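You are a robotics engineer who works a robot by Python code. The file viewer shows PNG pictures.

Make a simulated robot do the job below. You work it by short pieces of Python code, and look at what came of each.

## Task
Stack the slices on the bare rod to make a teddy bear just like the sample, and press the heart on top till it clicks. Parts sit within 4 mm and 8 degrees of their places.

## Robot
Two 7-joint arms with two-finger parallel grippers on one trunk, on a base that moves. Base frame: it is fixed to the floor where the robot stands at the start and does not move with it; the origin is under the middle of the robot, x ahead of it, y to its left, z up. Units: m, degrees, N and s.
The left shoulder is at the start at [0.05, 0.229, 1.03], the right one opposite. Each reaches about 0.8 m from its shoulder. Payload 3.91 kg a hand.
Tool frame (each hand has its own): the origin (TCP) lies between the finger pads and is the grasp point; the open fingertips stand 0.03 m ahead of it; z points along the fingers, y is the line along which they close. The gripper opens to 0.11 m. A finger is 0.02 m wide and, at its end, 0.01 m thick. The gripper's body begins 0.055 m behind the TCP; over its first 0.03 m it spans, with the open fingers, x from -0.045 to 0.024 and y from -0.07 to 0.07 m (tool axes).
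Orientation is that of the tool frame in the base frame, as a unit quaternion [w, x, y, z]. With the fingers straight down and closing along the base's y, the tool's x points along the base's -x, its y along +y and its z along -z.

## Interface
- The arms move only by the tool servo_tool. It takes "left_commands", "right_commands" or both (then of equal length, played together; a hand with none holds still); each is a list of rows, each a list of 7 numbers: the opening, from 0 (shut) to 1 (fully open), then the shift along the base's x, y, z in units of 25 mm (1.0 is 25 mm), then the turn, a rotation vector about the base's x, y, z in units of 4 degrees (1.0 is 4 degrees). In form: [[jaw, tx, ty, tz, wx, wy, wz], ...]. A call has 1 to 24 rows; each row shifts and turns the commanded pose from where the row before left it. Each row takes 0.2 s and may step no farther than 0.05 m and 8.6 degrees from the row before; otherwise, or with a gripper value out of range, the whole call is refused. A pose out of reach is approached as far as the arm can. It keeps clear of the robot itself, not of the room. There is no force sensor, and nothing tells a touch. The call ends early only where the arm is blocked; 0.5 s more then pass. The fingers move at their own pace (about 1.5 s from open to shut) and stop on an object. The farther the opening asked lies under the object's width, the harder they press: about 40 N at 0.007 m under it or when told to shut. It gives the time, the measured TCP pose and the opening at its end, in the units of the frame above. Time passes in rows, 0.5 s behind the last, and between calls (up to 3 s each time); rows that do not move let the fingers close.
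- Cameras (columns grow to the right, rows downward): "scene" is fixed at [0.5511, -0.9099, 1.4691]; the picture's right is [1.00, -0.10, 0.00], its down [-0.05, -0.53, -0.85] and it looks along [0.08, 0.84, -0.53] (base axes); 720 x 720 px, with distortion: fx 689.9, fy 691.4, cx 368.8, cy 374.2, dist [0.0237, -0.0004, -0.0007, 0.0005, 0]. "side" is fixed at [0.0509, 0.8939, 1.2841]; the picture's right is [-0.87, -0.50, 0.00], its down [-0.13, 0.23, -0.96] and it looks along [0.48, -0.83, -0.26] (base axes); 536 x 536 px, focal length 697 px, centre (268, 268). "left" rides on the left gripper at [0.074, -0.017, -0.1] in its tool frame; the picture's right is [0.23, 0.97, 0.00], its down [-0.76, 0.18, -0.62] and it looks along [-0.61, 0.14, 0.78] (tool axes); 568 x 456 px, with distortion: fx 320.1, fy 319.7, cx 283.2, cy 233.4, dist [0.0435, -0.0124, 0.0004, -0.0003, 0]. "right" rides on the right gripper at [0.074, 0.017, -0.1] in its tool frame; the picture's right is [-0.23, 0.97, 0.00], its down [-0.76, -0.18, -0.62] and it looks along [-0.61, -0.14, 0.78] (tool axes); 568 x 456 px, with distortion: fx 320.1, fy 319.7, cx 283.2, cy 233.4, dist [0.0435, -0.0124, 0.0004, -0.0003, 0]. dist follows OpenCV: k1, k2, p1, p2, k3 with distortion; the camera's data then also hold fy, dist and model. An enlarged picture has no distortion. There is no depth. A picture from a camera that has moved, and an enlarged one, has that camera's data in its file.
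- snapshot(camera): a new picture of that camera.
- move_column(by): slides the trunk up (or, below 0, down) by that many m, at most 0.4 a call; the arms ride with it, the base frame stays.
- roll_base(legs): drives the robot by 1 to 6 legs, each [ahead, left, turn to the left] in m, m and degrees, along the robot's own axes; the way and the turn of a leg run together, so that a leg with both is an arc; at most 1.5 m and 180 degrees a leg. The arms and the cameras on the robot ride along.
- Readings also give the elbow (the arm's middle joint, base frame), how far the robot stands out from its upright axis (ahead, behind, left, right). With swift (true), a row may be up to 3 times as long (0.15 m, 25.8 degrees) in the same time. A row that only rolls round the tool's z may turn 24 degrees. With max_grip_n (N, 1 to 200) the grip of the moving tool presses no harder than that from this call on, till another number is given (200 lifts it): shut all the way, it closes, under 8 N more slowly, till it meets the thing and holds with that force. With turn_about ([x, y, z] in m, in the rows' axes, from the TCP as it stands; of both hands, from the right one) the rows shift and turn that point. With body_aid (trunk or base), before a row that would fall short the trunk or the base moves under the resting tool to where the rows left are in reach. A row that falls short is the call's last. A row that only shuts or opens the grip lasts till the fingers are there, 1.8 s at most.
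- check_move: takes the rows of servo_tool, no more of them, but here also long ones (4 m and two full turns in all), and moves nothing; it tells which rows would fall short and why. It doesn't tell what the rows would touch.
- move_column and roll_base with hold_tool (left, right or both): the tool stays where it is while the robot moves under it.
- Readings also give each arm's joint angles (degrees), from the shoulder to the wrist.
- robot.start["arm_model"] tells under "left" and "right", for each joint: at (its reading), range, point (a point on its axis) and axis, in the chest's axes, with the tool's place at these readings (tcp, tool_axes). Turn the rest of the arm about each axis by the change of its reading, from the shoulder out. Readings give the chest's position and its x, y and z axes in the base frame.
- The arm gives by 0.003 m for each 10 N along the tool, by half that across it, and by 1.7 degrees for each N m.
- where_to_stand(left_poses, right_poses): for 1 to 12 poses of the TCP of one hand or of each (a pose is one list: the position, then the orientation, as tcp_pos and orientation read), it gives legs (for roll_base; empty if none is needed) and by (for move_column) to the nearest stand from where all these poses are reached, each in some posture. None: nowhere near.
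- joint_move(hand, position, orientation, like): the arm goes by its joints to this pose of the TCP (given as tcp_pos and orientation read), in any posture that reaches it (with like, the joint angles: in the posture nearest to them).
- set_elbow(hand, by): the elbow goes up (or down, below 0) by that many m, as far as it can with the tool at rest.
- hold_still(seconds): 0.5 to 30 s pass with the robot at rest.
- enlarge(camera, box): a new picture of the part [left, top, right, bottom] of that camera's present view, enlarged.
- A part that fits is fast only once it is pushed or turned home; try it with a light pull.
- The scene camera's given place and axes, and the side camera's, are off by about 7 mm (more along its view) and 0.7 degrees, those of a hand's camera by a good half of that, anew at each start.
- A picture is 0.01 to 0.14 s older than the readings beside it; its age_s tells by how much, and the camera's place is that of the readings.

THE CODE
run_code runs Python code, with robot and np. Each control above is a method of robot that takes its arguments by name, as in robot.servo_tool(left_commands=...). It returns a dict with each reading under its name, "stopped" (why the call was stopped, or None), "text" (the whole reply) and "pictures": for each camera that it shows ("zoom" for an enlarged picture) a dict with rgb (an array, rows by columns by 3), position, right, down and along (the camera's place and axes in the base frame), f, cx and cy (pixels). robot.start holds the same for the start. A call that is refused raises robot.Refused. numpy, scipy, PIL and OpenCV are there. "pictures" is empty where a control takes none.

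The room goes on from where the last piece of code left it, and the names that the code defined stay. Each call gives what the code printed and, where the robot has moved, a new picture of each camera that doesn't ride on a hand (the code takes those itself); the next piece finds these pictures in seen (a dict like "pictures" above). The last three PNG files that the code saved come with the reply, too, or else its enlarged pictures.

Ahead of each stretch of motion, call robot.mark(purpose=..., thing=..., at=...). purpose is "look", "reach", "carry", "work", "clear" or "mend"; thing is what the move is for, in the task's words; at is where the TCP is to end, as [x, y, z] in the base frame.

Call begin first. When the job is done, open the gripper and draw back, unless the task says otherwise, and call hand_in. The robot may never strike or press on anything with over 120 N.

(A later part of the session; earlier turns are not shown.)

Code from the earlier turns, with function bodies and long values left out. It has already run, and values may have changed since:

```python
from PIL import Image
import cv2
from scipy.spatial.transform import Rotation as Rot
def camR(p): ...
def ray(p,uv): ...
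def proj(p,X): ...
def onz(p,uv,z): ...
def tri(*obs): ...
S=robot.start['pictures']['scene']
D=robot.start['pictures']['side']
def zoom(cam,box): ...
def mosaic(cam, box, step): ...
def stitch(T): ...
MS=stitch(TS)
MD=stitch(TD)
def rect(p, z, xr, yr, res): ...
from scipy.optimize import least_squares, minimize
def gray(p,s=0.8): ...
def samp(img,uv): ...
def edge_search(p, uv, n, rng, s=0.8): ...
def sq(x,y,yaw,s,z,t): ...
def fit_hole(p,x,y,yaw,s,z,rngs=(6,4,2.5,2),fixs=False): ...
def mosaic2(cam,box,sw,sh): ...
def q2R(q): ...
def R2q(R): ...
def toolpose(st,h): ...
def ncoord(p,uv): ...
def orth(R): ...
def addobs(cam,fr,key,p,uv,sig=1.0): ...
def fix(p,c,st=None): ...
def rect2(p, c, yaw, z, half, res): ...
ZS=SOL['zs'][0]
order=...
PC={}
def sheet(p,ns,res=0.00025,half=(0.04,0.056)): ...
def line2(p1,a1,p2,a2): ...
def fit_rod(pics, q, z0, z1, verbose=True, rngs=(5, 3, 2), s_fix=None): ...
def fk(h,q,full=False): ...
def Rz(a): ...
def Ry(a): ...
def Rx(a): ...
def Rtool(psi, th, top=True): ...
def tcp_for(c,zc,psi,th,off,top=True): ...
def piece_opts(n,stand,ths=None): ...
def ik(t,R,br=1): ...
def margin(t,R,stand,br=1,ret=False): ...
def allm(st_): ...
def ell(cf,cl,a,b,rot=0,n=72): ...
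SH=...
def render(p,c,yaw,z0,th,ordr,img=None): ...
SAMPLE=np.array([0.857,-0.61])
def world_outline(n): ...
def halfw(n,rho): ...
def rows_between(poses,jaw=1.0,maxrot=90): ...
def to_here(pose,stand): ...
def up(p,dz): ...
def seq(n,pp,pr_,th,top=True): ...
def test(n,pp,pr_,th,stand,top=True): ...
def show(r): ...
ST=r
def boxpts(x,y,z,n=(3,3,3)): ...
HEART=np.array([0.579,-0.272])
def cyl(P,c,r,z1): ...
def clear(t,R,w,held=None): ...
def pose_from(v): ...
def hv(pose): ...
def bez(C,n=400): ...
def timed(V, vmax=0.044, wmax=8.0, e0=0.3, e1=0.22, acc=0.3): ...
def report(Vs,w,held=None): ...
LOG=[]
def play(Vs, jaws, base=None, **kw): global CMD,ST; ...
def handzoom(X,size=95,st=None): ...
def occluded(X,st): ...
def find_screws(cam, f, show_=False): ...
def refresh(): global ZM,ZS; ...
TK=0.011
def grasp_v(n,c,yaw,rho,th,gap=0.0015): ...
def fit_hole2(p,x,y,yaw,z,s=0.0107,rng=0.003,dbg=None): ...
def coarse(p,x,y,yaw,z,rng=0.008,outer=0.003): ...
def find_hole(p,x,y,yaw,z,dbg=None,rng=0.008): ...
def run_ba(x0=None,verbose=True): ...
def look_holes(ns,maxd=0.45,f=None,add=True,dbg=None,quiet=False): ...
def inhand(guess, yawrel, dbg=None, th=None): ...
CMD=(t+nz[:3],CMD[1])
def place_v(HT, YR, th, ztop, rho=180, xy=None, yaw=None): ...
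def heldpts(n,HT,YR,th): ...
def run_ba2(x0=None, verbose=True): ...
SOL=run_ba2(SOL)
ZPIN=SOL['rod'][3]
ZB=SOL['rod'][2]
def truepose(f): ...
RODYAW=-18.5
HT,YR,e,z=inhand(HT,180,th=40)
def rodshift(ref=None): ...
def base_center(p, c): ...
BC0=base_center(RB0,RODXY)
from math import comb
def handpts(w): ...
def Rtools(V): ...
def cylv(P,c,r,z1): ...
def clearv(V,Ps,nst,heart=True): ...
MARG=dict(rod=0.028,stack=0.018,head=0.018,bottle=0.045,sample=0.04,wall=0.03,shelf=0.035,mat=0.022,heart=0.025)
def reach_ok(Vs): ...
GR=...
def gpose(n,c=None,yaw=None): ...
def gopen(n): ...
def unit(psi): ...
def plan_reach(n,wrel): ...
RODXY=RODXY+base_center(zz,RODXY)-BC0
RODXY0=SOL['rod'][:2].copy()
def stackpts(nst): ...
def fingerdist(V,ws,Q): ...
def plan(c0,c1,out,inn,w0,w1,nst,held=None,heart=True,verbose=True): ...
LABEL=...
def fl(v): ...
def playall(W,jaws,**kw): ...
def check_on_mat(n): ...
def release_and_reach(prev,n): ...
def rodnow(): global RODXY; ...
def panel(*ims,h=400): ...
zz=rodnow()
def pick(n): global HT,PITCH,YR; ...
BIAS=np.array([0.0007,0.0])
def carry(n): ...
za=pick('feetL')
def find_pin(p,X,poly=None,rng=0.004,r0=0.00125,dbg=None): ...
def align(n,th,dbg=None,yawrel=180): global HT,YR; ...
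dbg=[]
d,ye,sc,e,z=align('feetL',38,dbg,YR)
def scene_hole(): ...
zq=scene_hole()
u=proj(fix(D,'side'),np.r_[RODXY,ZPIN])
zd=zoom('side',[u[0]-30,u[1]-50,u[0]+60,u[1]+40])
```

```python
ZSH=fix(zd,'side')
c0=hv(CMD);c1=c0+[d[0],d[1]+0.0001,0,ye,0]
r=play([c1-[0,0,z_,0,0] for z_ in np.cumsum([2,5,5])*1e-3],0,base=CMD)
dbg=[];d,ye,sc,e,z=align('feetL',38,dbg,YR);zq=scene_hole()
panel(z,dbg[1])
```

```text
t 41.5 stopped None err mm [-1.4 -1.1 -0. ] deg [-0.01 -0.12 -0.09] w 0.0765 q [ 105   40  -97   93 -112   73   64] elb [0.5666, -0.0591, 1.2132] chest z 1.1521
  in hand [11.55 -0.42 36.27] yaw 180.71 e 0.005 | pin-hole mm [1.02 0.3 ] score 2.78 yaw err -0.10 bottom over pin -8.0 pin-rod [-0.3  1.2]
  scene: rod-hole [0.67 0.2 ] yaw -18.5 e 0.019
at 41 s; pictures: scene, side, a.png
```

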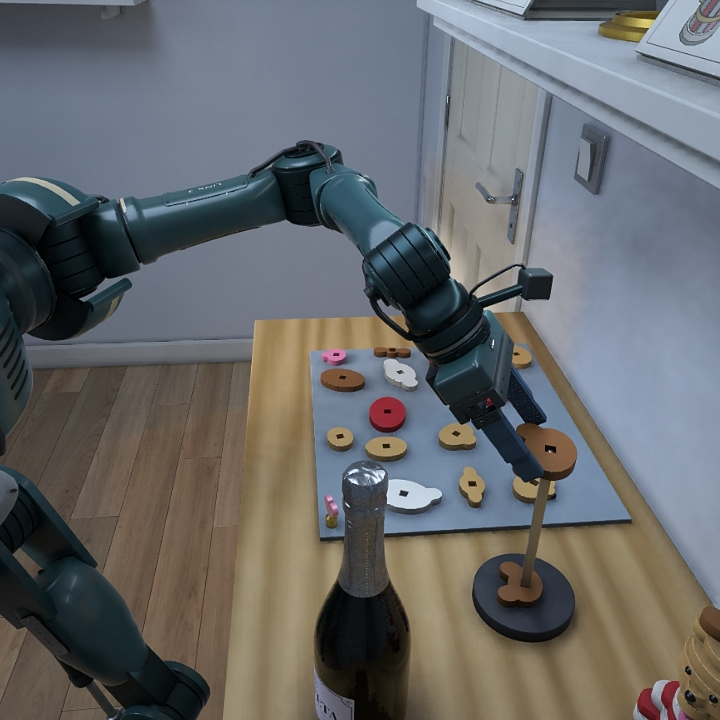

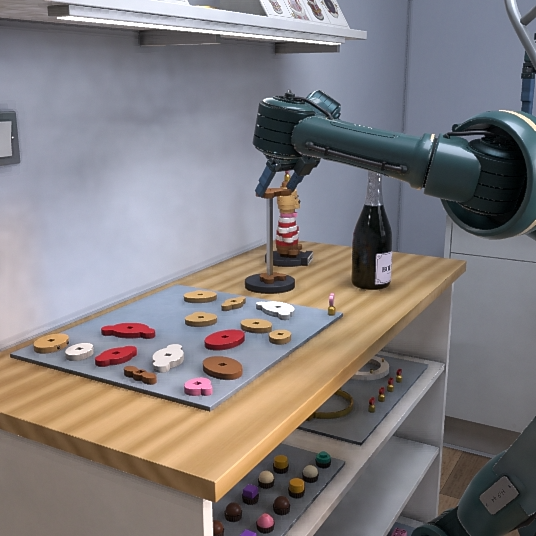

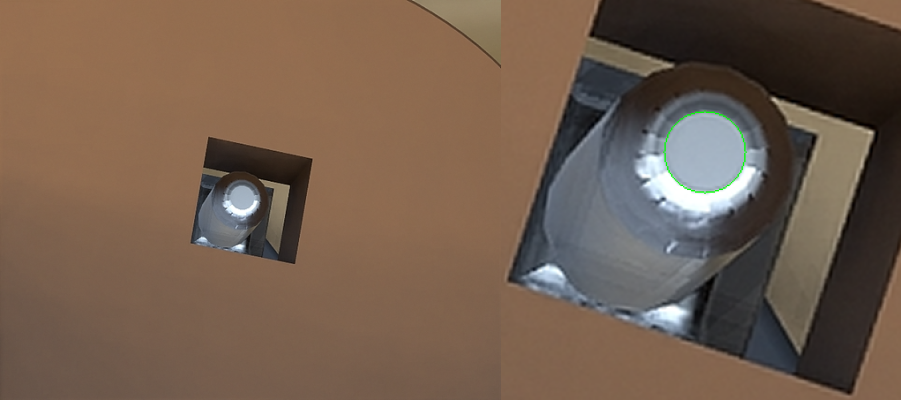

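```python
def lower(n,d,ye,gain=0.8,drift=(0,0)):
    k=order.index(n);th=GR[n][2];c0=hv(CMD);c1=c0+[gain*d[0],gain*d[1],0,ye,0]
    zb=(CMD[0]+CMD[1]@HT)[2]-TK   # underside of the slice now
    zend=ZB+k*TK+ENDGAP;zs=[];z=zb
    if zb>ZPIN: z-=0.003;zs.append(z)
    while z>zend+1e-6:
        if z>ZPIN-0.0085: step=min(0.007,z-(ZPIN-0.0105))
        elif z>ZPIN-0.019: step=0.004
        else: step=min(0.016,0.005+0.5*(ZPIN-0.019-z))
        rest=z-zend;step=min(step,max(0.0018,0.55*rest))
        z=zend if rest-step<0.0008 else z-step;zs.append(z)
    W=[c1+[*(np.array(drift)*np.clip((ZPIN-0.02-z)/0.17,0,1)),z-zb,0,0] for z in zs];print('  rows',len(W))
    playall(W,0)
    zz=rodnow();zh=fix(zoom('left',[100,20,480,325]),'left',ST)
    return zz,zh
ENDGAP=0.0007
zz,zh=lower('feetL',d,ye)
u=proj(fix(D,'side'),np.r_[RODXY,ZB+0.03]);zd=zoom('side',[u[0]-45,u[1]-45,u[0]+45,u[1]+45])
panel(zh,zz,zd)
```

```text
rows 18
t 45.4 stopped None err mm [-0.8 -1.2 -0.2] deg [-0.18 -0.24 -0.29] w 0.0765 q [  88   39 -106   92 -131   59   77] elb [0.5743, -0.0667, 1.1382] chest z 1.1502
  rod foot now [ 785.29 -398.71] total shift [ 0.83 -2.25]
at 45 s; pictures: scene, side, a.png
```

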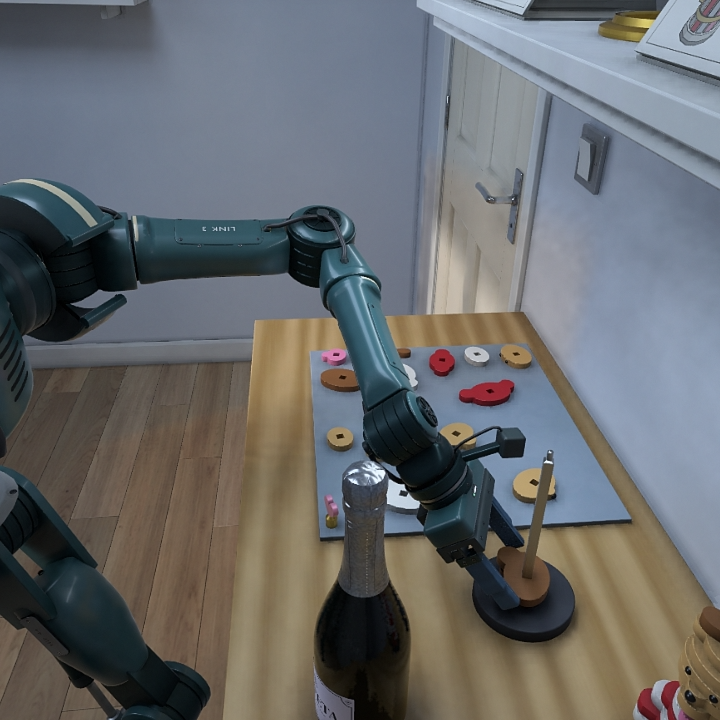

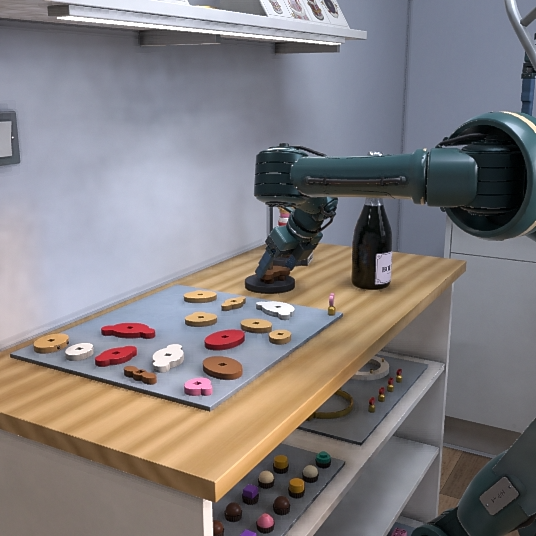

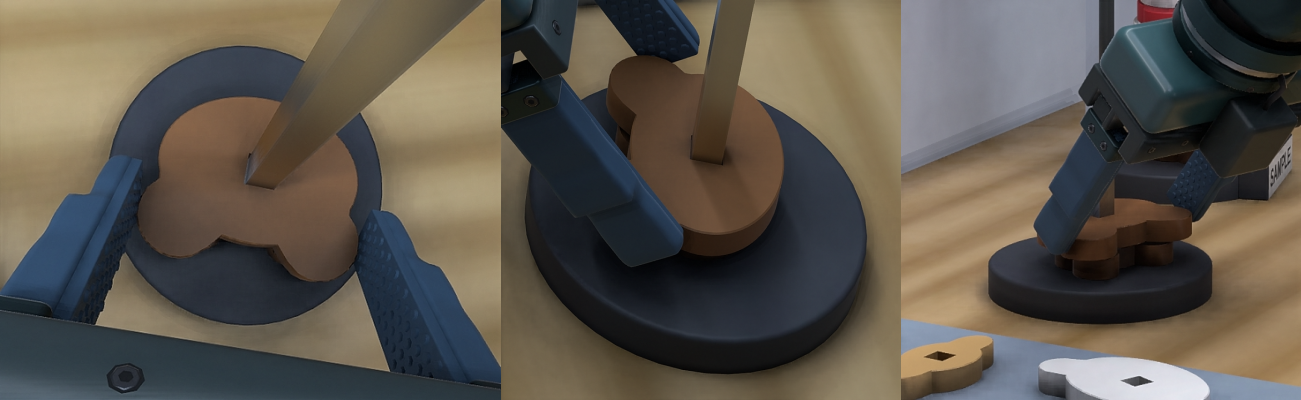

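```python
def carry(n):
    k=order.index(n);flip,rho,th=GR[n];rodnow()
    pv=place_v(HT,YR,th,ZPIN+TK+0.0035,xy=RODXY+BIAS);c0=hv(CMD)
    pv[:3]+=VIEW.get(th,-0.001)*unit(pv[3])+0.0006*unit(pv[3]+90)
    V,bad=plan(c0,pv,[0,0,0.06],[0,0,0.042],ST['left_gripper_width'],ST['left_gripper_width'],k,held=heldpts(n,HT,YR,th))
    W=timed(V,e0=.3,e1=.1,acc=.22);end=pv.copy();end[2]-=ZPIN+0.0035-ZB-k*TK
    o=clearv(bez([pv,end],12),np.array([handpts(ST['left_gripper_width'])]*12),0);print('  on the way down',{a:round(float(b.min()),3) for a,b in o.items() if a in('rod','bottle','sample','shelf','heart','wall') and b.min()<0.07})
    assert bad<0.006 and o['rod'].min()>0.004,bad
    assert reach_ok(list(W)+[(pv+end)/2,end])
    robot.mark(purpose='carry',thing=LABEL[n],at=fl(end))
    playall(W,0)
    dbg=[];res=align(n,th,dbg,yawrel=YR);return res,dbg
VIEW={35:0.0};BIAS=np.array([0.0005,0.0005])
release_and_reach('feetL','brel')
za=pick('brel');(d,ye,sc,e,z),dbg=carry('brel');panel(za,z,dbg[1])
```

```text
on mat brel [('scene', array([-0. ,  0.1]), 0.05), ('side', array([-0. , -0.1]), 0.07)]
  clearance (min, shortfall): {'rod': (0.014, 0.0), 'bottle': (0.059, 0.0), 'mat': (0.012, 0.0), 'stack': (0.005, 0.002)}
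t 46.2 stopped None err mm [-1.2 -1.2  0.1] deg [-0.23 -0.3   0.19] w 0.0936 q [  88   39 -106   92 -131   59   77] elb [0.5718, -0.0677, 1.1361] chest z 1.1502
t 49.6 stopped None err mm [-0.6  1.   1.8] deg [ 0.07 -0.32 -0.3 ] w 0.0904 q [  82   93 -107  127 -139  101  133] elb [0.4052, 0.1607, 1.1478] chest z 1.1531
  hole seen off by [0.91 0.58 0.18] yaw -0.03
t 51.6 stopped None err mm [-1.3  0.8  0.2] deg [ 0.22 -0.2  -0.05] w 0.0746 q [  78   90 -109  124 -141   98  137] elb [0.4185, 0.156, 1.1412] chest z 1.1531
  in hand [-2.37 -0.16 22.76] yaw 179.72 e 0.002 corner over bottom 0.5
  rod foot now [ 785.07 -398.76] total shift [ 0.6 -2.3]
  clearance (min, shortfall): {'rod': (0.02, 0.003), 'mat': (-0.011, 0.0)}
  on the way down {'rod': 0.012, 'bottle': 0.062}
t 55.4 stopped None err mm [-1.6 -1.3  0.3] deg [-0.01 -0.39  0.05] w 0.0752 q [  98   40  -88   94 -124   75   65] elb [0.5727, -0.0643, 1.1867] chest z 1.1527
  in hand [-2.4  -0.17 22.72] yaw 179.75 e 0.006 | pin-hole mm [ 3.44 -6.07] score 0.59 yaw err -0.09 bottom over pin 3.8 pin-rod [ 1.8 -5.9]
at 55 s; pictures: scene, side, a.png
```

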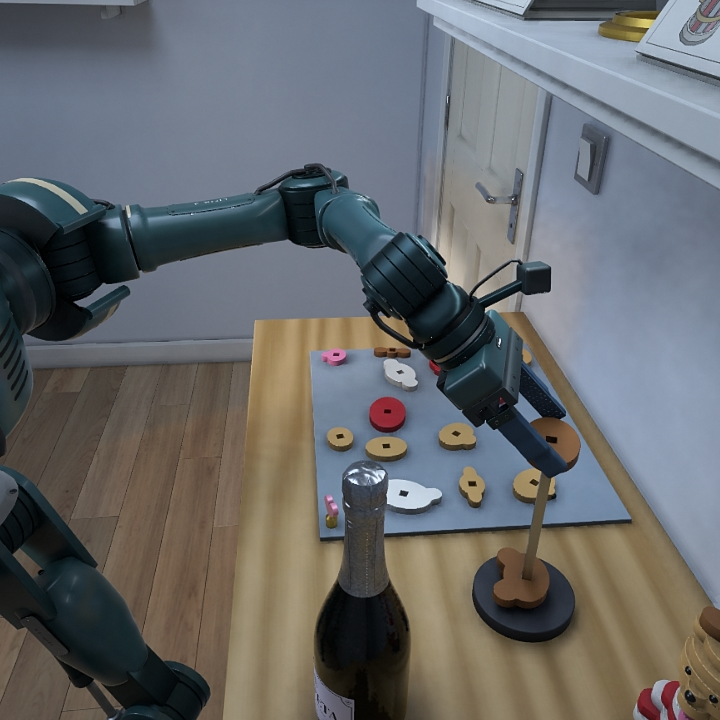

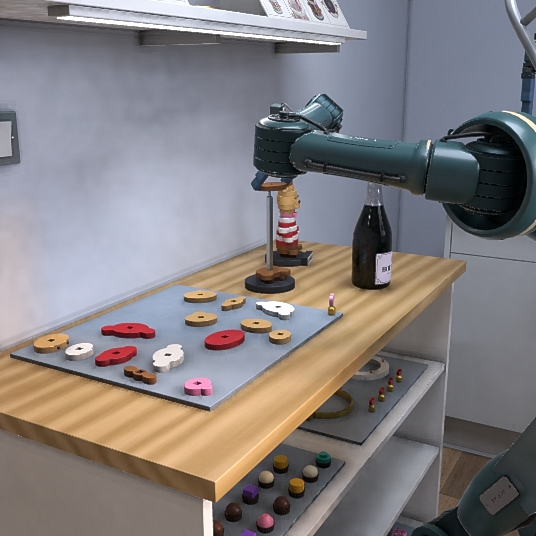

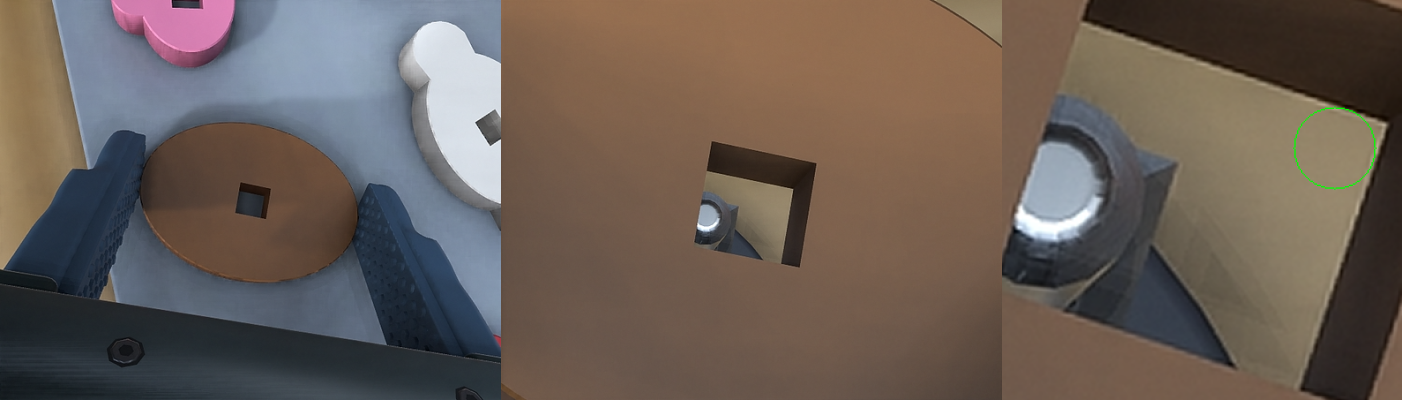

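```python
find_pin.__defaults__=(None,0.0058,0.00125,None)
dbg=[];d,ye,sc,e,z=align('brel',45,dbg,YR)
panel(z,dbg[1],h=300)
```

```text
in hand [-2.41 -0.17 22.73] yaw 179.75 e 0.006 | pin-hole mm [2.44 2.42] score 1.63 yaw err -0.09 bottom over pin 3.8 pin-rod [0.8 2.5]
at 55 s; pictures: a.png
```

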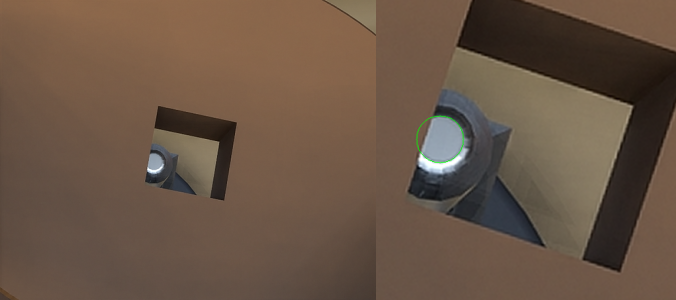

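```python
def rodviews():
    a=stitch([zoom('scene',[480,440,600,560]),zoom('scene',[470,520,590,640])]);b=stitch([zoom('side',[225,180,315,270]),zoom('side',[225,220,315,310])])
    return fix(a,'scene'),fix(b,'side')
A_,B_=rodviews()
for z0,z1 in((0.90,0.95),(0.97,1.02)):
    q0=fit_rod([fix(MS,'scene'),fix(MD,'side')],[*RODXY0,np.radians(-18.5),.01],z0,z1,verbose=False,s_fix=0.01)
    q1=fit_rod([A_,B_],[*RODXY,np.radians(-18.5),.01],z0,z1,verbose=False,s_fix=0.01,rngs=(7,5,3,2))
    print(z0,(q0[:2]*1e3).round(2),np.degrees(q0[2]).round(1),'now',(q1[:2]*1e3).round(2),np.degrees(q1[2]).round(1))
zq=scene_hole()
for c_,r_ in LOG: 
    t,R=toolpose(r_,'left');q=np.array(r_['left_joint angles']);tf,Rf=fk('left',q);Rc=np.array(r_['chest axes']).T
    print(r_['clock'],c_[0].round(3),((t-c_[0])*1e3).round(1),((np.array(r_['chest position'])+Rc@tf-c_[0])*1e3).round(1),r_['chest position'],r_['robot x, y, heading'])
panel(A_,B_,h=600)
```

```text
0.9 [ 784.47 -396.5 ] -18.3 now [ 785.36 -397.44] -18.5
0.97 [ 784.49 -396.56] -18.5 now [ 785.38 -397.58] -19.1
  scene: rod-hole [ 1.64 -0.25] yaw -18.4 e 0.022
13.7 [0.581 0.025 1.012] [ 2.9 -0.7 -0.3] [ 1.  -0.8 -1.1] [0.1217, -0.3018, 1.151] [0.122, -0.3013, -25.7]
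17.9 [ 0.599 -0.055  0.909] [ 1.1  1.6 -0.9] [-0.2  1.5 -0.9] [0.1216, -0.3018, 1.1514] [0.122, -0.3013, -25.7]
19.4 [ 0.595 -0.028  0.878] [-0.5 -0.3  0.6] [-0.5 -1.7  1. ] [0.1217, -0.3018, 1.1513] [0.122, -0.3013, -25.7]
20.8 [ 0.594 -0.024  0.878] [ 0.7 -1.3  0.5] [ 0.1 -1.4 -0.1] [0.1217, -0.3018, 1.1513] [0.122, -0.3013, -25.7]
24.4 [ 0.732 -0.331  1.107] [-2.8  2.6 -0.2] [-2.2  2.3 -0.8] [0.1216, -0.3011, 1.1531] [0.122, -0.3013, -25.7]
25.5 [ 0.758 -0.388  1.086] [0.7 0.5 0.3] [-1.3  1.1  0. ] [0.1218, -0.3012, 1.1531] [0.122, -0.3013, -25.7]
27.2 [ 0.759 -0.388  1.054] [0.5 0.5 1.3] [-1.1  1.3  1.5] [0.1215, -0.3012, 1.1531] [0.122, -0.3013, -25.7]
30.3 [ 0.759 -0.388  0.887] [0.1 0.  1. ] [-0.9 -0.5  1.2] [0.1217, -0.3013, 1.1535] [0.122, -0.3013, -25.7]
30.9 [ 0.759 -0.388  0.887] [-0.  0.  1.] [-0.2 -0.1  1.2] [0.1217, -0.3013, 1.1535] [0.122, -0.3013, -25.7]
34.3 [ 0.862 -0.152  0.905] [-0.7  0.6 -0.5] [-1.5  0.1 -0.1] [0.1219, -0.3021, 1.1521] [0.122, -0.3013, -25.7]
36.9 [ 0.862 -0.153  0.879] [0.2 0.7 1.1] [0.1 0.1 1.1] [0.1219, -0.3021, 1.1521] [0.122, -0.3013, -25.7]
40.5 [ 0.756 -0.387  1.089] [-0.9 -1.  -0. ] [-0.9 -2.  -0.2] [0.1219, -0.3021, 1.1521] [0.122, -0.3013, -25.7]
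41.5 [ 0.756 -0.385  1.077] [-1.4 -1.1 -0. ] [-1.4 -1.8  0.8] [0.1219, -0.3021, 1.1521] [0.122, -0.3013, -25.7]
45.4 [ 0.756 -0.385  0.901] [-0.8 -1.2 -0.2] [-0.3 -1.9  0.2] [0.1228, -0.3029, 1.1502] [0.122, -0.3013, -25.7]
46.2 [ 0.756 -0.385  0.901] [-1.2 -1.2  0.1] [ 0.  -0.5 -0.6] [0.1229, -0.3027, 1.1502] [0.122, -0.3013, -25.7]
49.6 [0.604 0.045 0.904] [-0.6  1.   1.8] [-1.5  0.2  2.1] [0.1221, -0.3012, 1.1531] [0.122, -0.3013, -25.7]
51.6 [0.605 0.044 0.876] [-1.3  0.8  0.2] [-1.6 -0.2  0.8] [0.122, -0.3012, 1.1531] [0.122, -0.3013, -25.7]
55.4 [ 0.771 -0.393  1.085] [-1.6 -1.3  0.3] [-2.3 -1.5  2. ] [0.1224, -0.3016, 1.1527] [0.122, -0.3013, -25.7]
at 55 s; pictures: a.png
```

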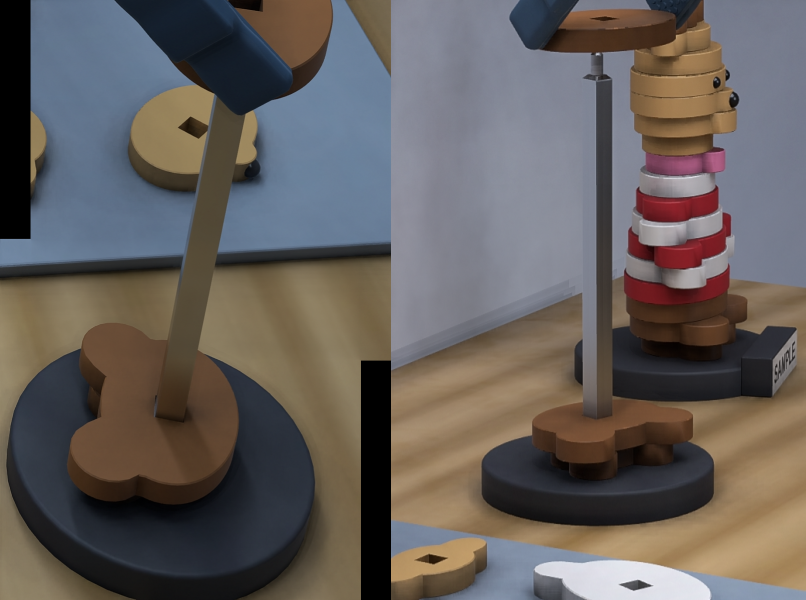

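```python
RODXY=np.array([0.78537,-0.39752])
def pin_scene():
    z=fix(zoom('scene',[490,400,610,520]),'scene');return z
def rodnow(update=True):
    # the bare part of the shaft, as the scene camera (and the side camera, if free) sees it
    global RODXY
    A_,B_=rodviews();zlo=ZB+NST*TK+0.025
    if zlo<1.02:
        q=fit_rod([A_],[*RODXY,np.radians(RODYAW),.01],zlo,1.035,verbose=False,s_fix=0.01,rngs=(7,5,3))
        a=RODXY-A_['position'][:2];a/=np.linalg.norm(a);b=q[:2]-A_['position'][:2]
        lat=(a[0]*b[1]-a[1]*b[0])/np.linalg.norm(b)*np.linalg.norm(RODXY-A_['position'][:2])
        print('  rod across the scene view moved %.2f mm'%(lat*1e3))
    return A_
PINT=None
def rodnow(update=True):
    global RODXY,PINT
    z=pin_scene();u=proj(z,np.r_[RODXY,ZPIN])
    p0=fix(MS,'scene');res=0.00005
    T=rect2(p0,RODXY0,0,ZPIN,(0.0026,0.0026),res).astype(np.float32).mean(-1)
    I=rect2(z,RODXY,0,ZPIN,(0.0126,0.0126),res).astype(np.float32).mean(-1)
    m=cv2.matchTemplate(I,T,cv2.TM_CCOEFF_NORMED);i,j=np.unravel_index(m.argmax(),m.shape);c=(len(m)-1)/2
    xy=RODXY+np.array([c-i,c-j])*res
    print('  rod tip by scene',(xy*1e3).round(2),'match %.2f'%m.max())
    if update and m.max()>0.75: RODXY=xy
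    return z
def lower(n,d,ye,gain=1.0,drift=(0,0)):
    k=order.index(n);th=GR[n][2];c0=hv(CMD);c1=c0+[gain*d[0],gain*d[1],0,ye,0]
    zb=(CMD[0]+CMD[1]@HT)[2]-TK
    zend=ZB+k*TK+ENDGAP;zs=[];z=zb
    if zb>ZPIN: z-=0.0012;zs.append(z);z-=0.0035;zs.append(z)
    while z>zend+1e-6:
        if z>ZPIN-0.0085: step=min(0.0052,z-(ZPIN-0.0105))
        elif z>ZPIN-0.019: step=0.0045
        else: step=min(0.017,0.006+0.6*(ZPIN-0.019-z))
        rest=z-zend;step=min(step,max(0.002,0.58*rest))
        z=zend if rest-step<0.0009 else z-step;zs.append(z)
    W=[c1+[*(np.array(drift)*np.clip((ZPIN-0.02-z)/0.17,0,1)),z-zb,0,0] for z in zs];print('  rows',len(W))
    playall(W,0)
    rodnow(False);zh=fix(zoom('left',[100,20,480,325]),'left',ST)
    u=proj(fix(S,'scene'),np.r_[RODXY,zend]);zz=zoom('scene',[u[0]-60,u[1]-65,u[0]+60,u[1]+55])
    u=proj(fix(D,'side'),np.r_[RODXY,zend+0.005]);zd=zoom('side',[u[0]-45,u[1]-45,u[0]+45,u[1]+45])
    return zh,zz,zd
ENDGAP=0.0004
panel(*lower('brel',d,ye))
```

```text
rows 19
t 59.5 stopped None err mm [-1.5 -0.4 -0.4] deg [ 0.03 -0.14  0.15] w 0.0752 q [  80   39  -96   91 -143   61   77] elb [0.5672, -0.0639, 1.1014] chest z 1.1492
  rod tip by scene [ 785.82 -396.52] match 0.91
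at 60 s; pictures: scene, side, a.png
```

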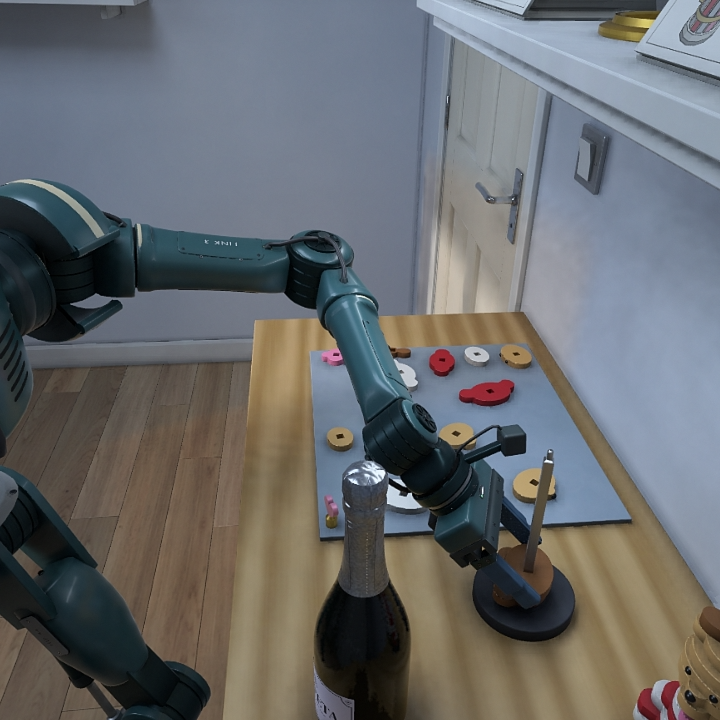

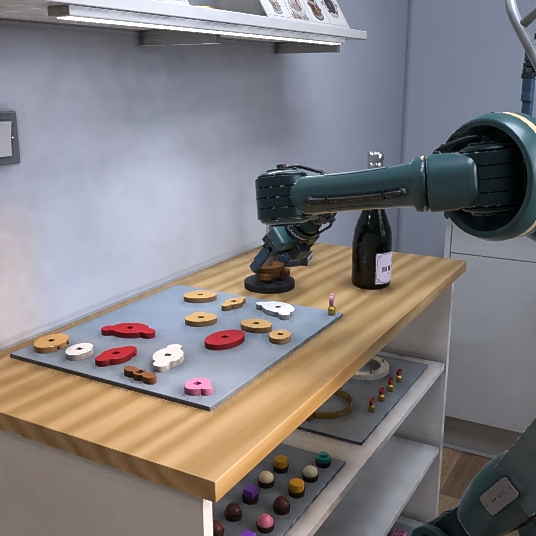

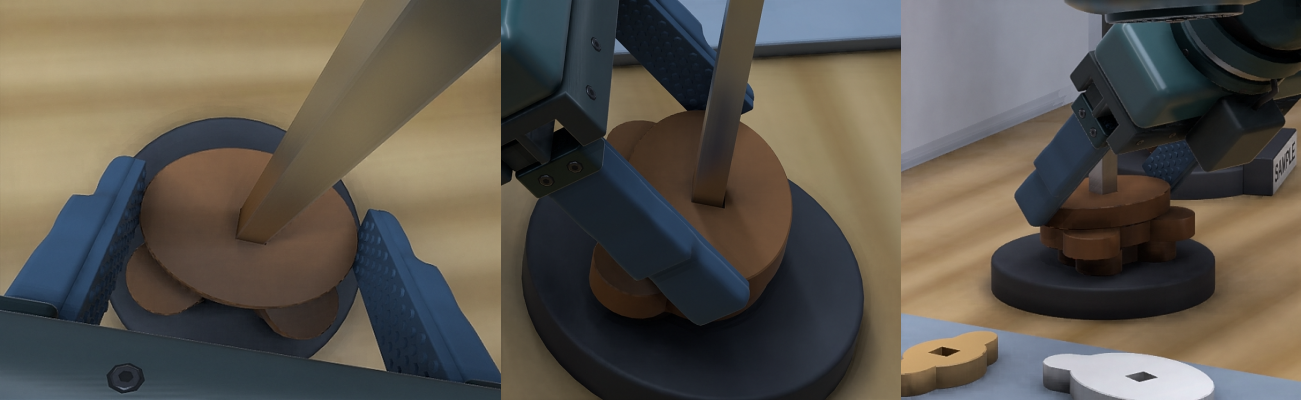

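```python
BIAS=np.array([0.001,0.0021]);VIEW={35:0.0005,45:-0.0005}
def gpose(n,c=None,yaw=None):
    flip,rho,th=GR[n];return grasp_v(n,PC[n]['c'] if c is None else c,(PC[n]['yaw'] if yaw is None else yaw)+np.radians(flip),rho,th,gap=0.0018)
release_and_reach('brel','redel')
za=pick('redel');(d,ye,sc,e,z),dbg=carry('redel');panel(za,z,dbg[1],h=320)
```

```text
on mat redel [('scene', array([-0.6,  0.9]), 0.24), ('side', array([-0.1, -0. ]), 0.1)]
  clearance (min, shortfall): {'rod': (0.011, 0.0), 'mat': (0.017, 0.0), 'stack': (0.006, 0.004)}
t 60.1 stopped None err mm [-0.5 -1.6 -0.9] deg [ 0.03 -0.14  0.15] w 0.0915 q [  80   39  -96   90 -143   61   77] elb [0.5708, -0.0656, 1.1035] chest z 1.1492
t 63.0 stopped None err mm [-1.6 -0.9 -2.5] deg [-0.18 -0.19 -0.34] w 0.0956 q [  74  105 -103  129 -154   41   75] elb [0.3448, 0.1845, 1.1635] chest z 1.1519
  hole seen off by [-0.08  0.93 -0.65] yaw -0.14
t 65.2 stopped None err mm [-2.3 -0.7 -1.1] deg [-0.18 -0.19  0.08] w 0.0811 q [  74  103 -107  127 -161   39   80] elb [0.3554, 0.1851, 1.1591] chest z 1.1519
  in hand [-4.33 -0.17 24.57] yaw 179.74 e 0.002 corner over bottom 3.1
  rod tip by scene [ 785.82 -396.52] match 0.90
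  clearance (min, shortfall): {'rod': (0.021, 0.002), 'mat': (-0.01, 0.0)}
  on the way down {'rod': 0.012, 'bottle': 0.066}
t 68.7 stopped None err mm [-2.4 -1.5 -2. ] deg [-0.14 -0.11 -0.11] w 0.0811 q [  93   40  -82   94 -127   78   63] elb [0.5713, -0.0605, 1.17] chest z 1.1524
  in hand [-4.25 -0.17 24.6 ] yaw 179.74 e 0.003 | pin-hole mm [ 0.85 -1.09] score 2.37 yaw err 0.11 bottom over pin 2.6 pin-rod [-0.7  0.1]
at 69 s; pictures: scene, side, a.png
```

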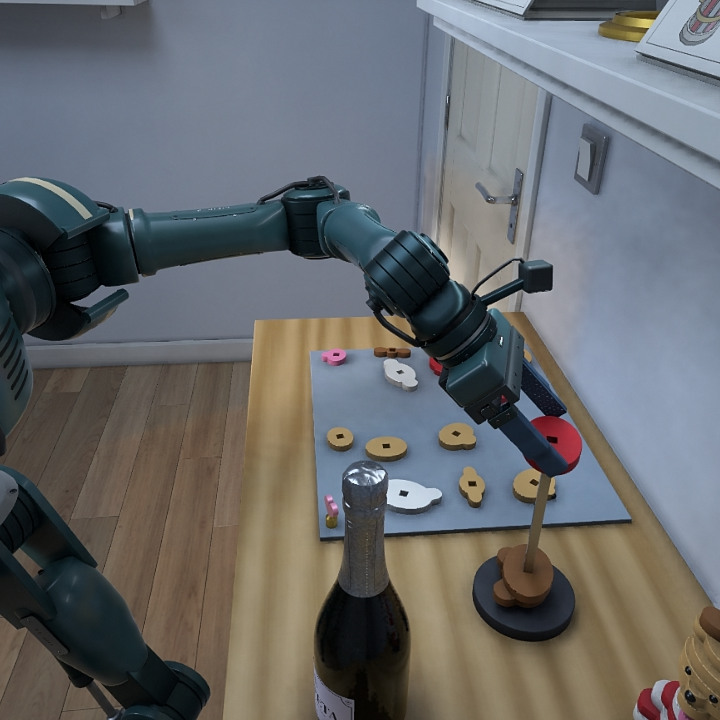

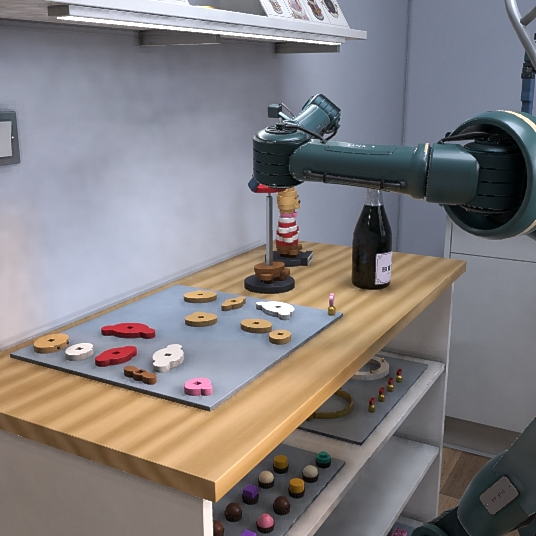

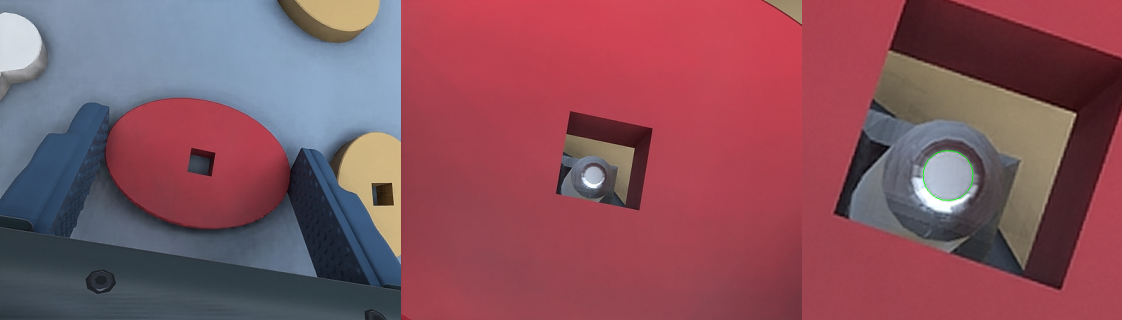

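```python
def blend(k=0.6):
    global CMD
    t,R=toolpose(ST,'left');rv=Rot.from_matrix(R@CMD[1].T).as_rotvec()
    CMD=(CMD[0]+k*(t-CMD[0]),Rot.from_rotvec(0.4*rv).as_matrix()@CMD[1])
_play=play
def play(Vs,jaws,base=None,**kw):
    r=_play(Vs,jaws,base=base,**kw);return r
def chv(th=None):
    v=hv(CMD)
    if th is not None: v[4]=th
    return v
def blend(k=0.6):
    # position only; the heading and tilt stay as planned
    global CMD
    t,R=toolpose(ST,'left');CMD=(CMD[0]+k*(t-CMD[0]),CMD[1])
def play(Vs,jaws,base=None,**kw):
    r=_play(Vs,jaws,base=base,**kw);blend(0.5);return r
blend(0.8);BIAS=np.array([0.0003,0.0009]);ENDGAP=0.0006
panel(*lower('redel',d,ye),h=320)
```

```text
rows 18
t 72.7 stopped None err mm [1.9 0.8 1.6] deg [-0.14 -0.11 -0.22] w 0.0811 q [  78   40  -90   92 -143   64   74] elb [0.5659, -0.0613, 1.0998] chest z 1.1536
  rod tip by scene [ 786.37 -396.77] match 0.91
at 73 s; pictures: scene, side, a.png
```

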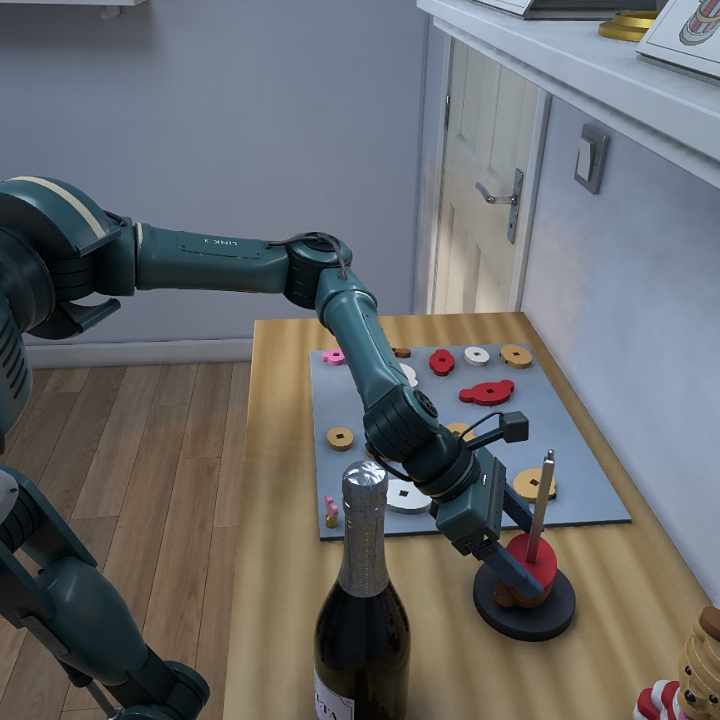

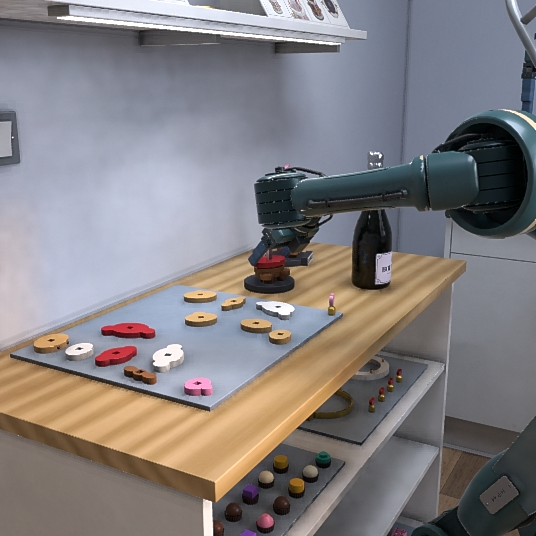

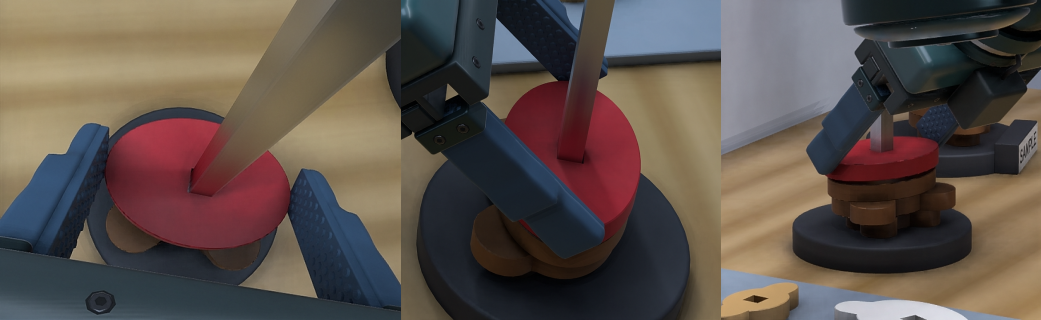

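```python
def play(Vs,jaws,base=None,**kw):
    r=_play(Vs,jaws,base=base,**kw);blend(0.35);return r
def release_and_reach(prev,n):
    k=order.index(n);wrel=min(0.11,gopen(prev)+0.002);c0=hv(CMD);hov=gpose(n)+[0,0,0.026,0,0]
    t,R=toolpose(ST,'left');gap=(t+R@HT)[2]-ZB-k*TK;print('  gap under the slice %.1f'%(gap*1e3))
    settle=gap>0.0012
    if settle: c0[2]-=gap-0.0005
    check_on_mat(n)
    V,bad=plan(c0,hov,-0.04*unit(c0[3])+[0,0,0.045],[0,0,0.025],wrel,gopen(n),k)
    W=timed(V,e0=.3,e1=.15,acc=.27)
    o=clearv(np.array([gpose(n)]),handpts(gopen(n))[None],0);print('  at the grasp',{a:round(float(b.min()),3) for a,b in o.items() if a in('rod','bottle','heart','wall') and b.min()<0.05})
    assert bad<0.006 and o['heart'][0]>0.006 and o['wall'][0]>0.015,bad
    assert reach_ok(list(W)+[gpose(n)])
    robot.mark(purpose='clear',thing=LABEL[prev],at=fl(c0))
    if settle: play([c0,c0],[0,wrel],base=CMD)
    else: play([c0],wrel,base=CMD)
    robot.mark(purpose='reach',thing=LABEL[n],at=fl(gpose(n)))
    playall(W,np.interp(np.linspace(0,1,len(W)),[0,.25,.7,1],[wrel,wrel,gopen(n),gopen(n)]))
release_and_reach('redel','whbig')
za=pick('whbig');(d,ye,sc,e,z),dbg=carry('whbig');panel(za,z,dbg[1],h=320)
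```

```text
gap under the slice 2.2
  on mat whbig [('scene', array([-0. ,  0.2]), 0.04), ('side', array([-0. , -0.2]), 0.11)]
  clearance (min, shortfall): {'rod': (0.011, 0.0), 'mat': (0.017, 0.0), 'stack': (0.008, 0.003), 'heart': (0.037, 0.0)}
  at the grasp {}
t 73.4 stopped None err mm [ 0.2 -0.   0.9] deg [-0.14 -0.11 -0.22] w 0.0978 q [  78   40  -90   92 -143   64   74] elb [0.5663, -0.0626, 1.0988] chest z 1.1536
t 76.9 stopped None err mm [ 0.8 -1.   1.1] deg [-0.07  0.41 -0.25] w 0.1073 q [ 75  69 -88  84 -51  68 -86] elb [0.5026, 0.0829, 1.1181] chest z 1.1504
  hole seen off by [ 0.2   1.   -0.53] yaw -0.29
t 79.3 stopped None err mm [0.7 0.9 0.8] deg [ 0.02  0.34 -0.1 ] w 0.0948 q [ 71  68 -89  82 -50  66 -89] elb [0.5048, 0.0806, 1.1086] chest z 1.1504
  in hand [ 7.71 -0.14 31.73] yaw 179.94 e 0.002 corner over bottom 0.4
  rod tip by scene [ 786.37 -396.77] match 0.91
  clearance (min, shortfall): {'rod': (0.019, 0.001), 'mat': (-0.011, 0.0), 'heart': (0.055, 0.0)}
  on the way down {'rod': 0.018, 'bottle': 0.062}
t 83.1 stopped None err mm [-0.6  0.7  0.3] deg [-0.18 -0.39 -0.22] w 0.0947 q [ 102   41  -93   95 -119   74   65] elb [0.5671, -0.053, 1.2027] chest z 1.1532
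  in hand [ 7.52 -0.14 31.76] yaw 179.92 e 0.003 | pin-hole mm [ 0.07 -2.58] score 2.10 yaw err 0.24 bottom over pin 3.7 pin-rod [-0.9 -0.3]
at 83 s; pictures: scene, side, a.png
```

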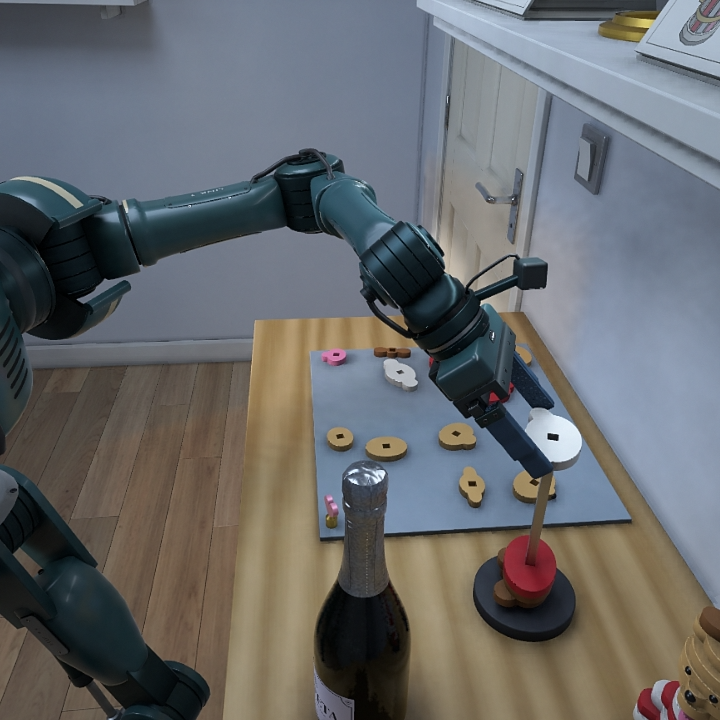

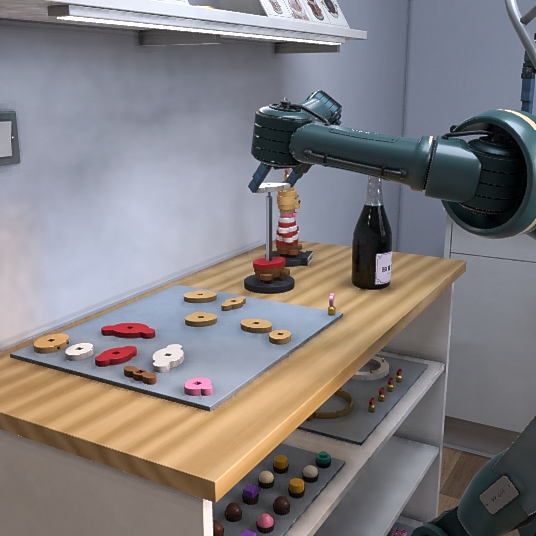

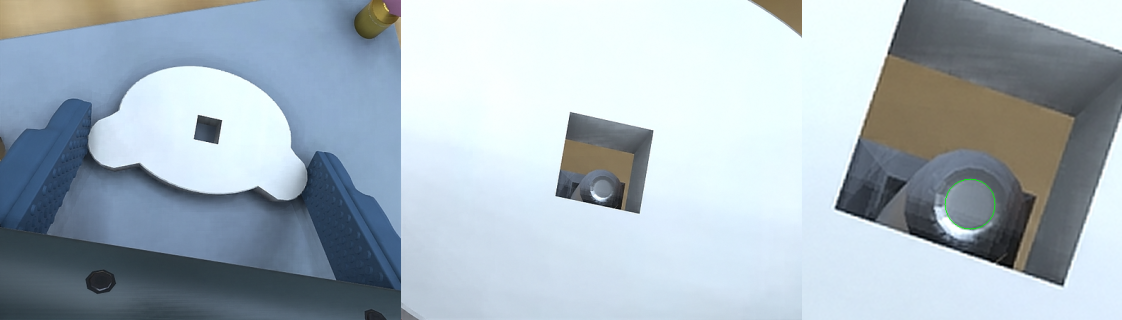

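```python
panel(*lower('whbig',d,ye,gain=0.92),h=320)
```

```text
rows 17
t 86.8 stopped None err mm [ 1.3 -0.7 -0.1] deg [-0.08 -0.36 -0.04] w 0.0948 q [  87   40 -101   94 -136   62   78] elb [0.5717, -0.0621, 1.1373] chest z 1.1523
  rod tip by scene [ 786.32 -396.82] match 0.91
at 87 s; pictures: scene, side, a.png
```

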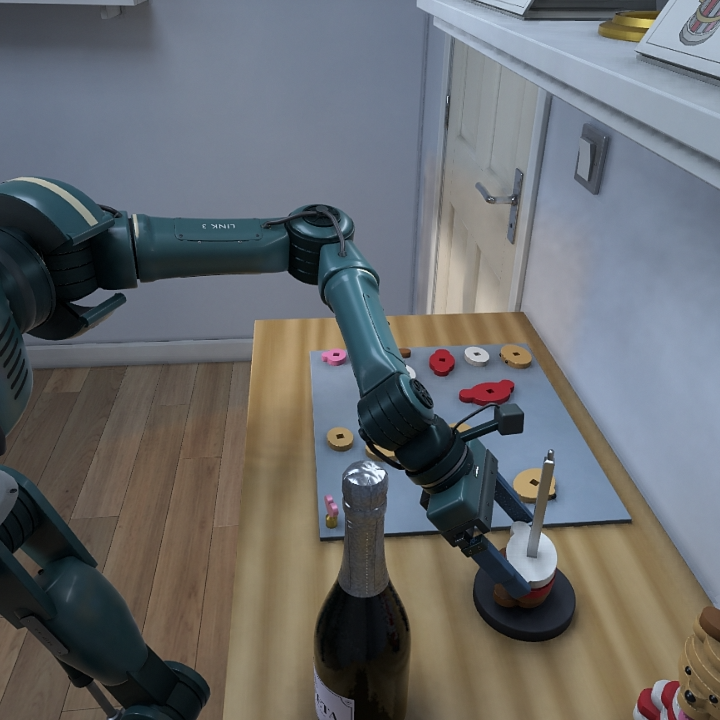

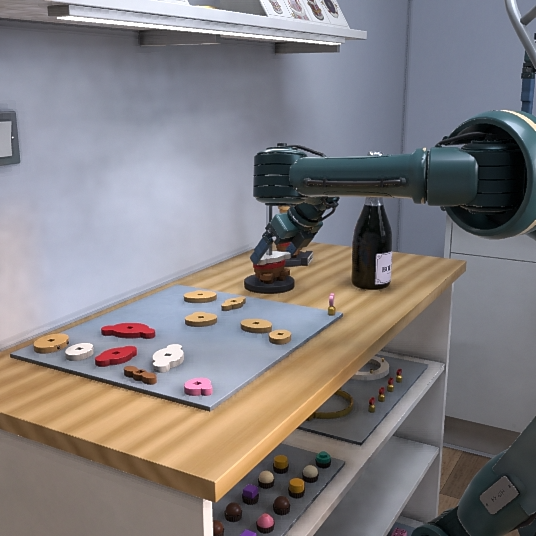

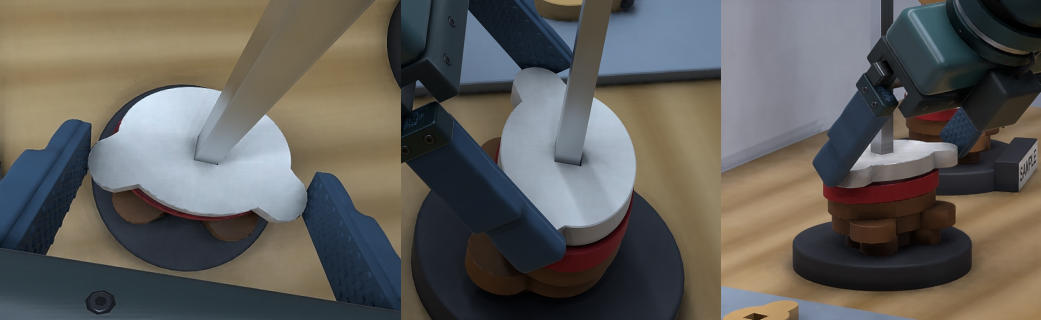

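```python
def release_and_reach(prev,n):
    k=order.index(n);wrel=min(0.11,gopen(prev)+0.002);c0=hv(CMD);hov=gpose(n)+[0,0,0.026,0,0]
    if abs(wrel-gopen(n))<0.0035: wrel=gopen(n)
    t,R=toolpose(ST,'left');gap=(t+R@HT)[2]-ZB-k*TK;print('  gap under the slice %.1f'%(gap*1e3))
    settle=gap>0.0015
    if settle: c0[2]-=gap-0.0005
    check_on_mat(n)
    V,bad=plan(c0,hov,-0.04*unit(c0[3])+[0,0,0.045],[0,0,0.025],wrel,gopen(n),k)
    W=timed(V,e0=.3,e1=.15,acc=.27)
    o=clearv(np.array([gpose(n)]),handpts(gopen(n))[None],0);print('  at the grasp',{a:round(float(b.min()),3) for a,b in o.items() if a in('rod','bottle','heart','wall') and b.min()<0.05})
    assert bad<0.006 and o['heart'][0]>0.006 and o['wall'][0]>0.015,bad
    assert reach_ok(list(W)+[gpose(n)])
    robot.mark(purpose='clear',thing=LABEL[prev],at=fl(c0))
    if settle: play([c0,c0],[0,wrel],base=CMD)
    else: play([c0],wrel,base=CMD)
    robot.mark(purpose='reach',thing=LABEL[n],at=fl(gpose(n)))
    playall(W,np.where(np.linalg.norm(W[:,:3]-c0[:3],axis=1)<0.09,wrel,gopen(n)))
BIAS=np.array([0.0003,0.0004])
release_and_reach('whbig','redarm')
za=pick('redarm');(d,ye,sc,e,z),dbg=carry('redarm');panel(za,z,dbg[1],h=320)
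```

```text
gap under the slice 0.7
  on mat redarm [('scene', array([0. , 0.1]), 0.04), ('side', array([-0.1, -0. ]), 0.05)]
  clearance (min, shortfall): {'rod': (0.017, 0.0), 'bottle': (0.058, 0.0), 'mat': (0.017, 0.0), 'stack': (0.006, 0.002)}
  at the grasp {}
t 87.4 stopped None err mm [-1.1 -0.2 -0.8] deg [-0.09 -0.14  0.05] w 0.1099 q [  87   40 -101   94 -135   62   78] elb [0.5745, -0.0653, 1.1351] chest z 1.1523
t 90.6 stopped None err mm [-1.6  0.5  1.4] deg [-0.53 -0.28  0.09] w 0.1099 q [ 73  66 -90  30 -34  75 -95] elb [0.5123, 0.066, 1.1119] chest z 1.1533
  hole seen off by [-0.49  0.37 -0.2 ] yaw 0.10
t 92.8 stopped None err mm [-0.3  1.5 -0.4] deg [-0.44  0.29  0.12] w 0.0988 q [ 69  59 -89  18 -32  78 -99] elb [0.5247, 0.0426, 1.0918] chest z 1.1533
  in hand [ 4.05 -0.08 28.84] yaw 179.69 e 0.003 corner over bottom 0.6
  rod tip by scene [ 786.32 -396.82] match 0.91
  clearance (min, shortfall): {'rod': (0.019, 0.002), 'mat': (-0.011, 0.0)}
  on the way down {'rod': 0.021, 'bottle': 0.063}
t 96.3 stopped None err mm [ 2.2 -0.5  2.8] deg [-0.06 -0.14 -0.25] w 0.0988 q [ 107   40 -101   94 -116   70   68] elb [0.564, -0.0553, 1.2242] chest z 1.1529
  in hand [ 3.82 -0.09 28.9 ] yaw 179.68 e 0.004 | pin-hole mm [-1.06 -0.94] score 1.28 yaw err 0.26 bottom over pin 5.2 pin-rod [ 0.6 -0.2]
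at 96 s; pictures: scene, side, a.png
```

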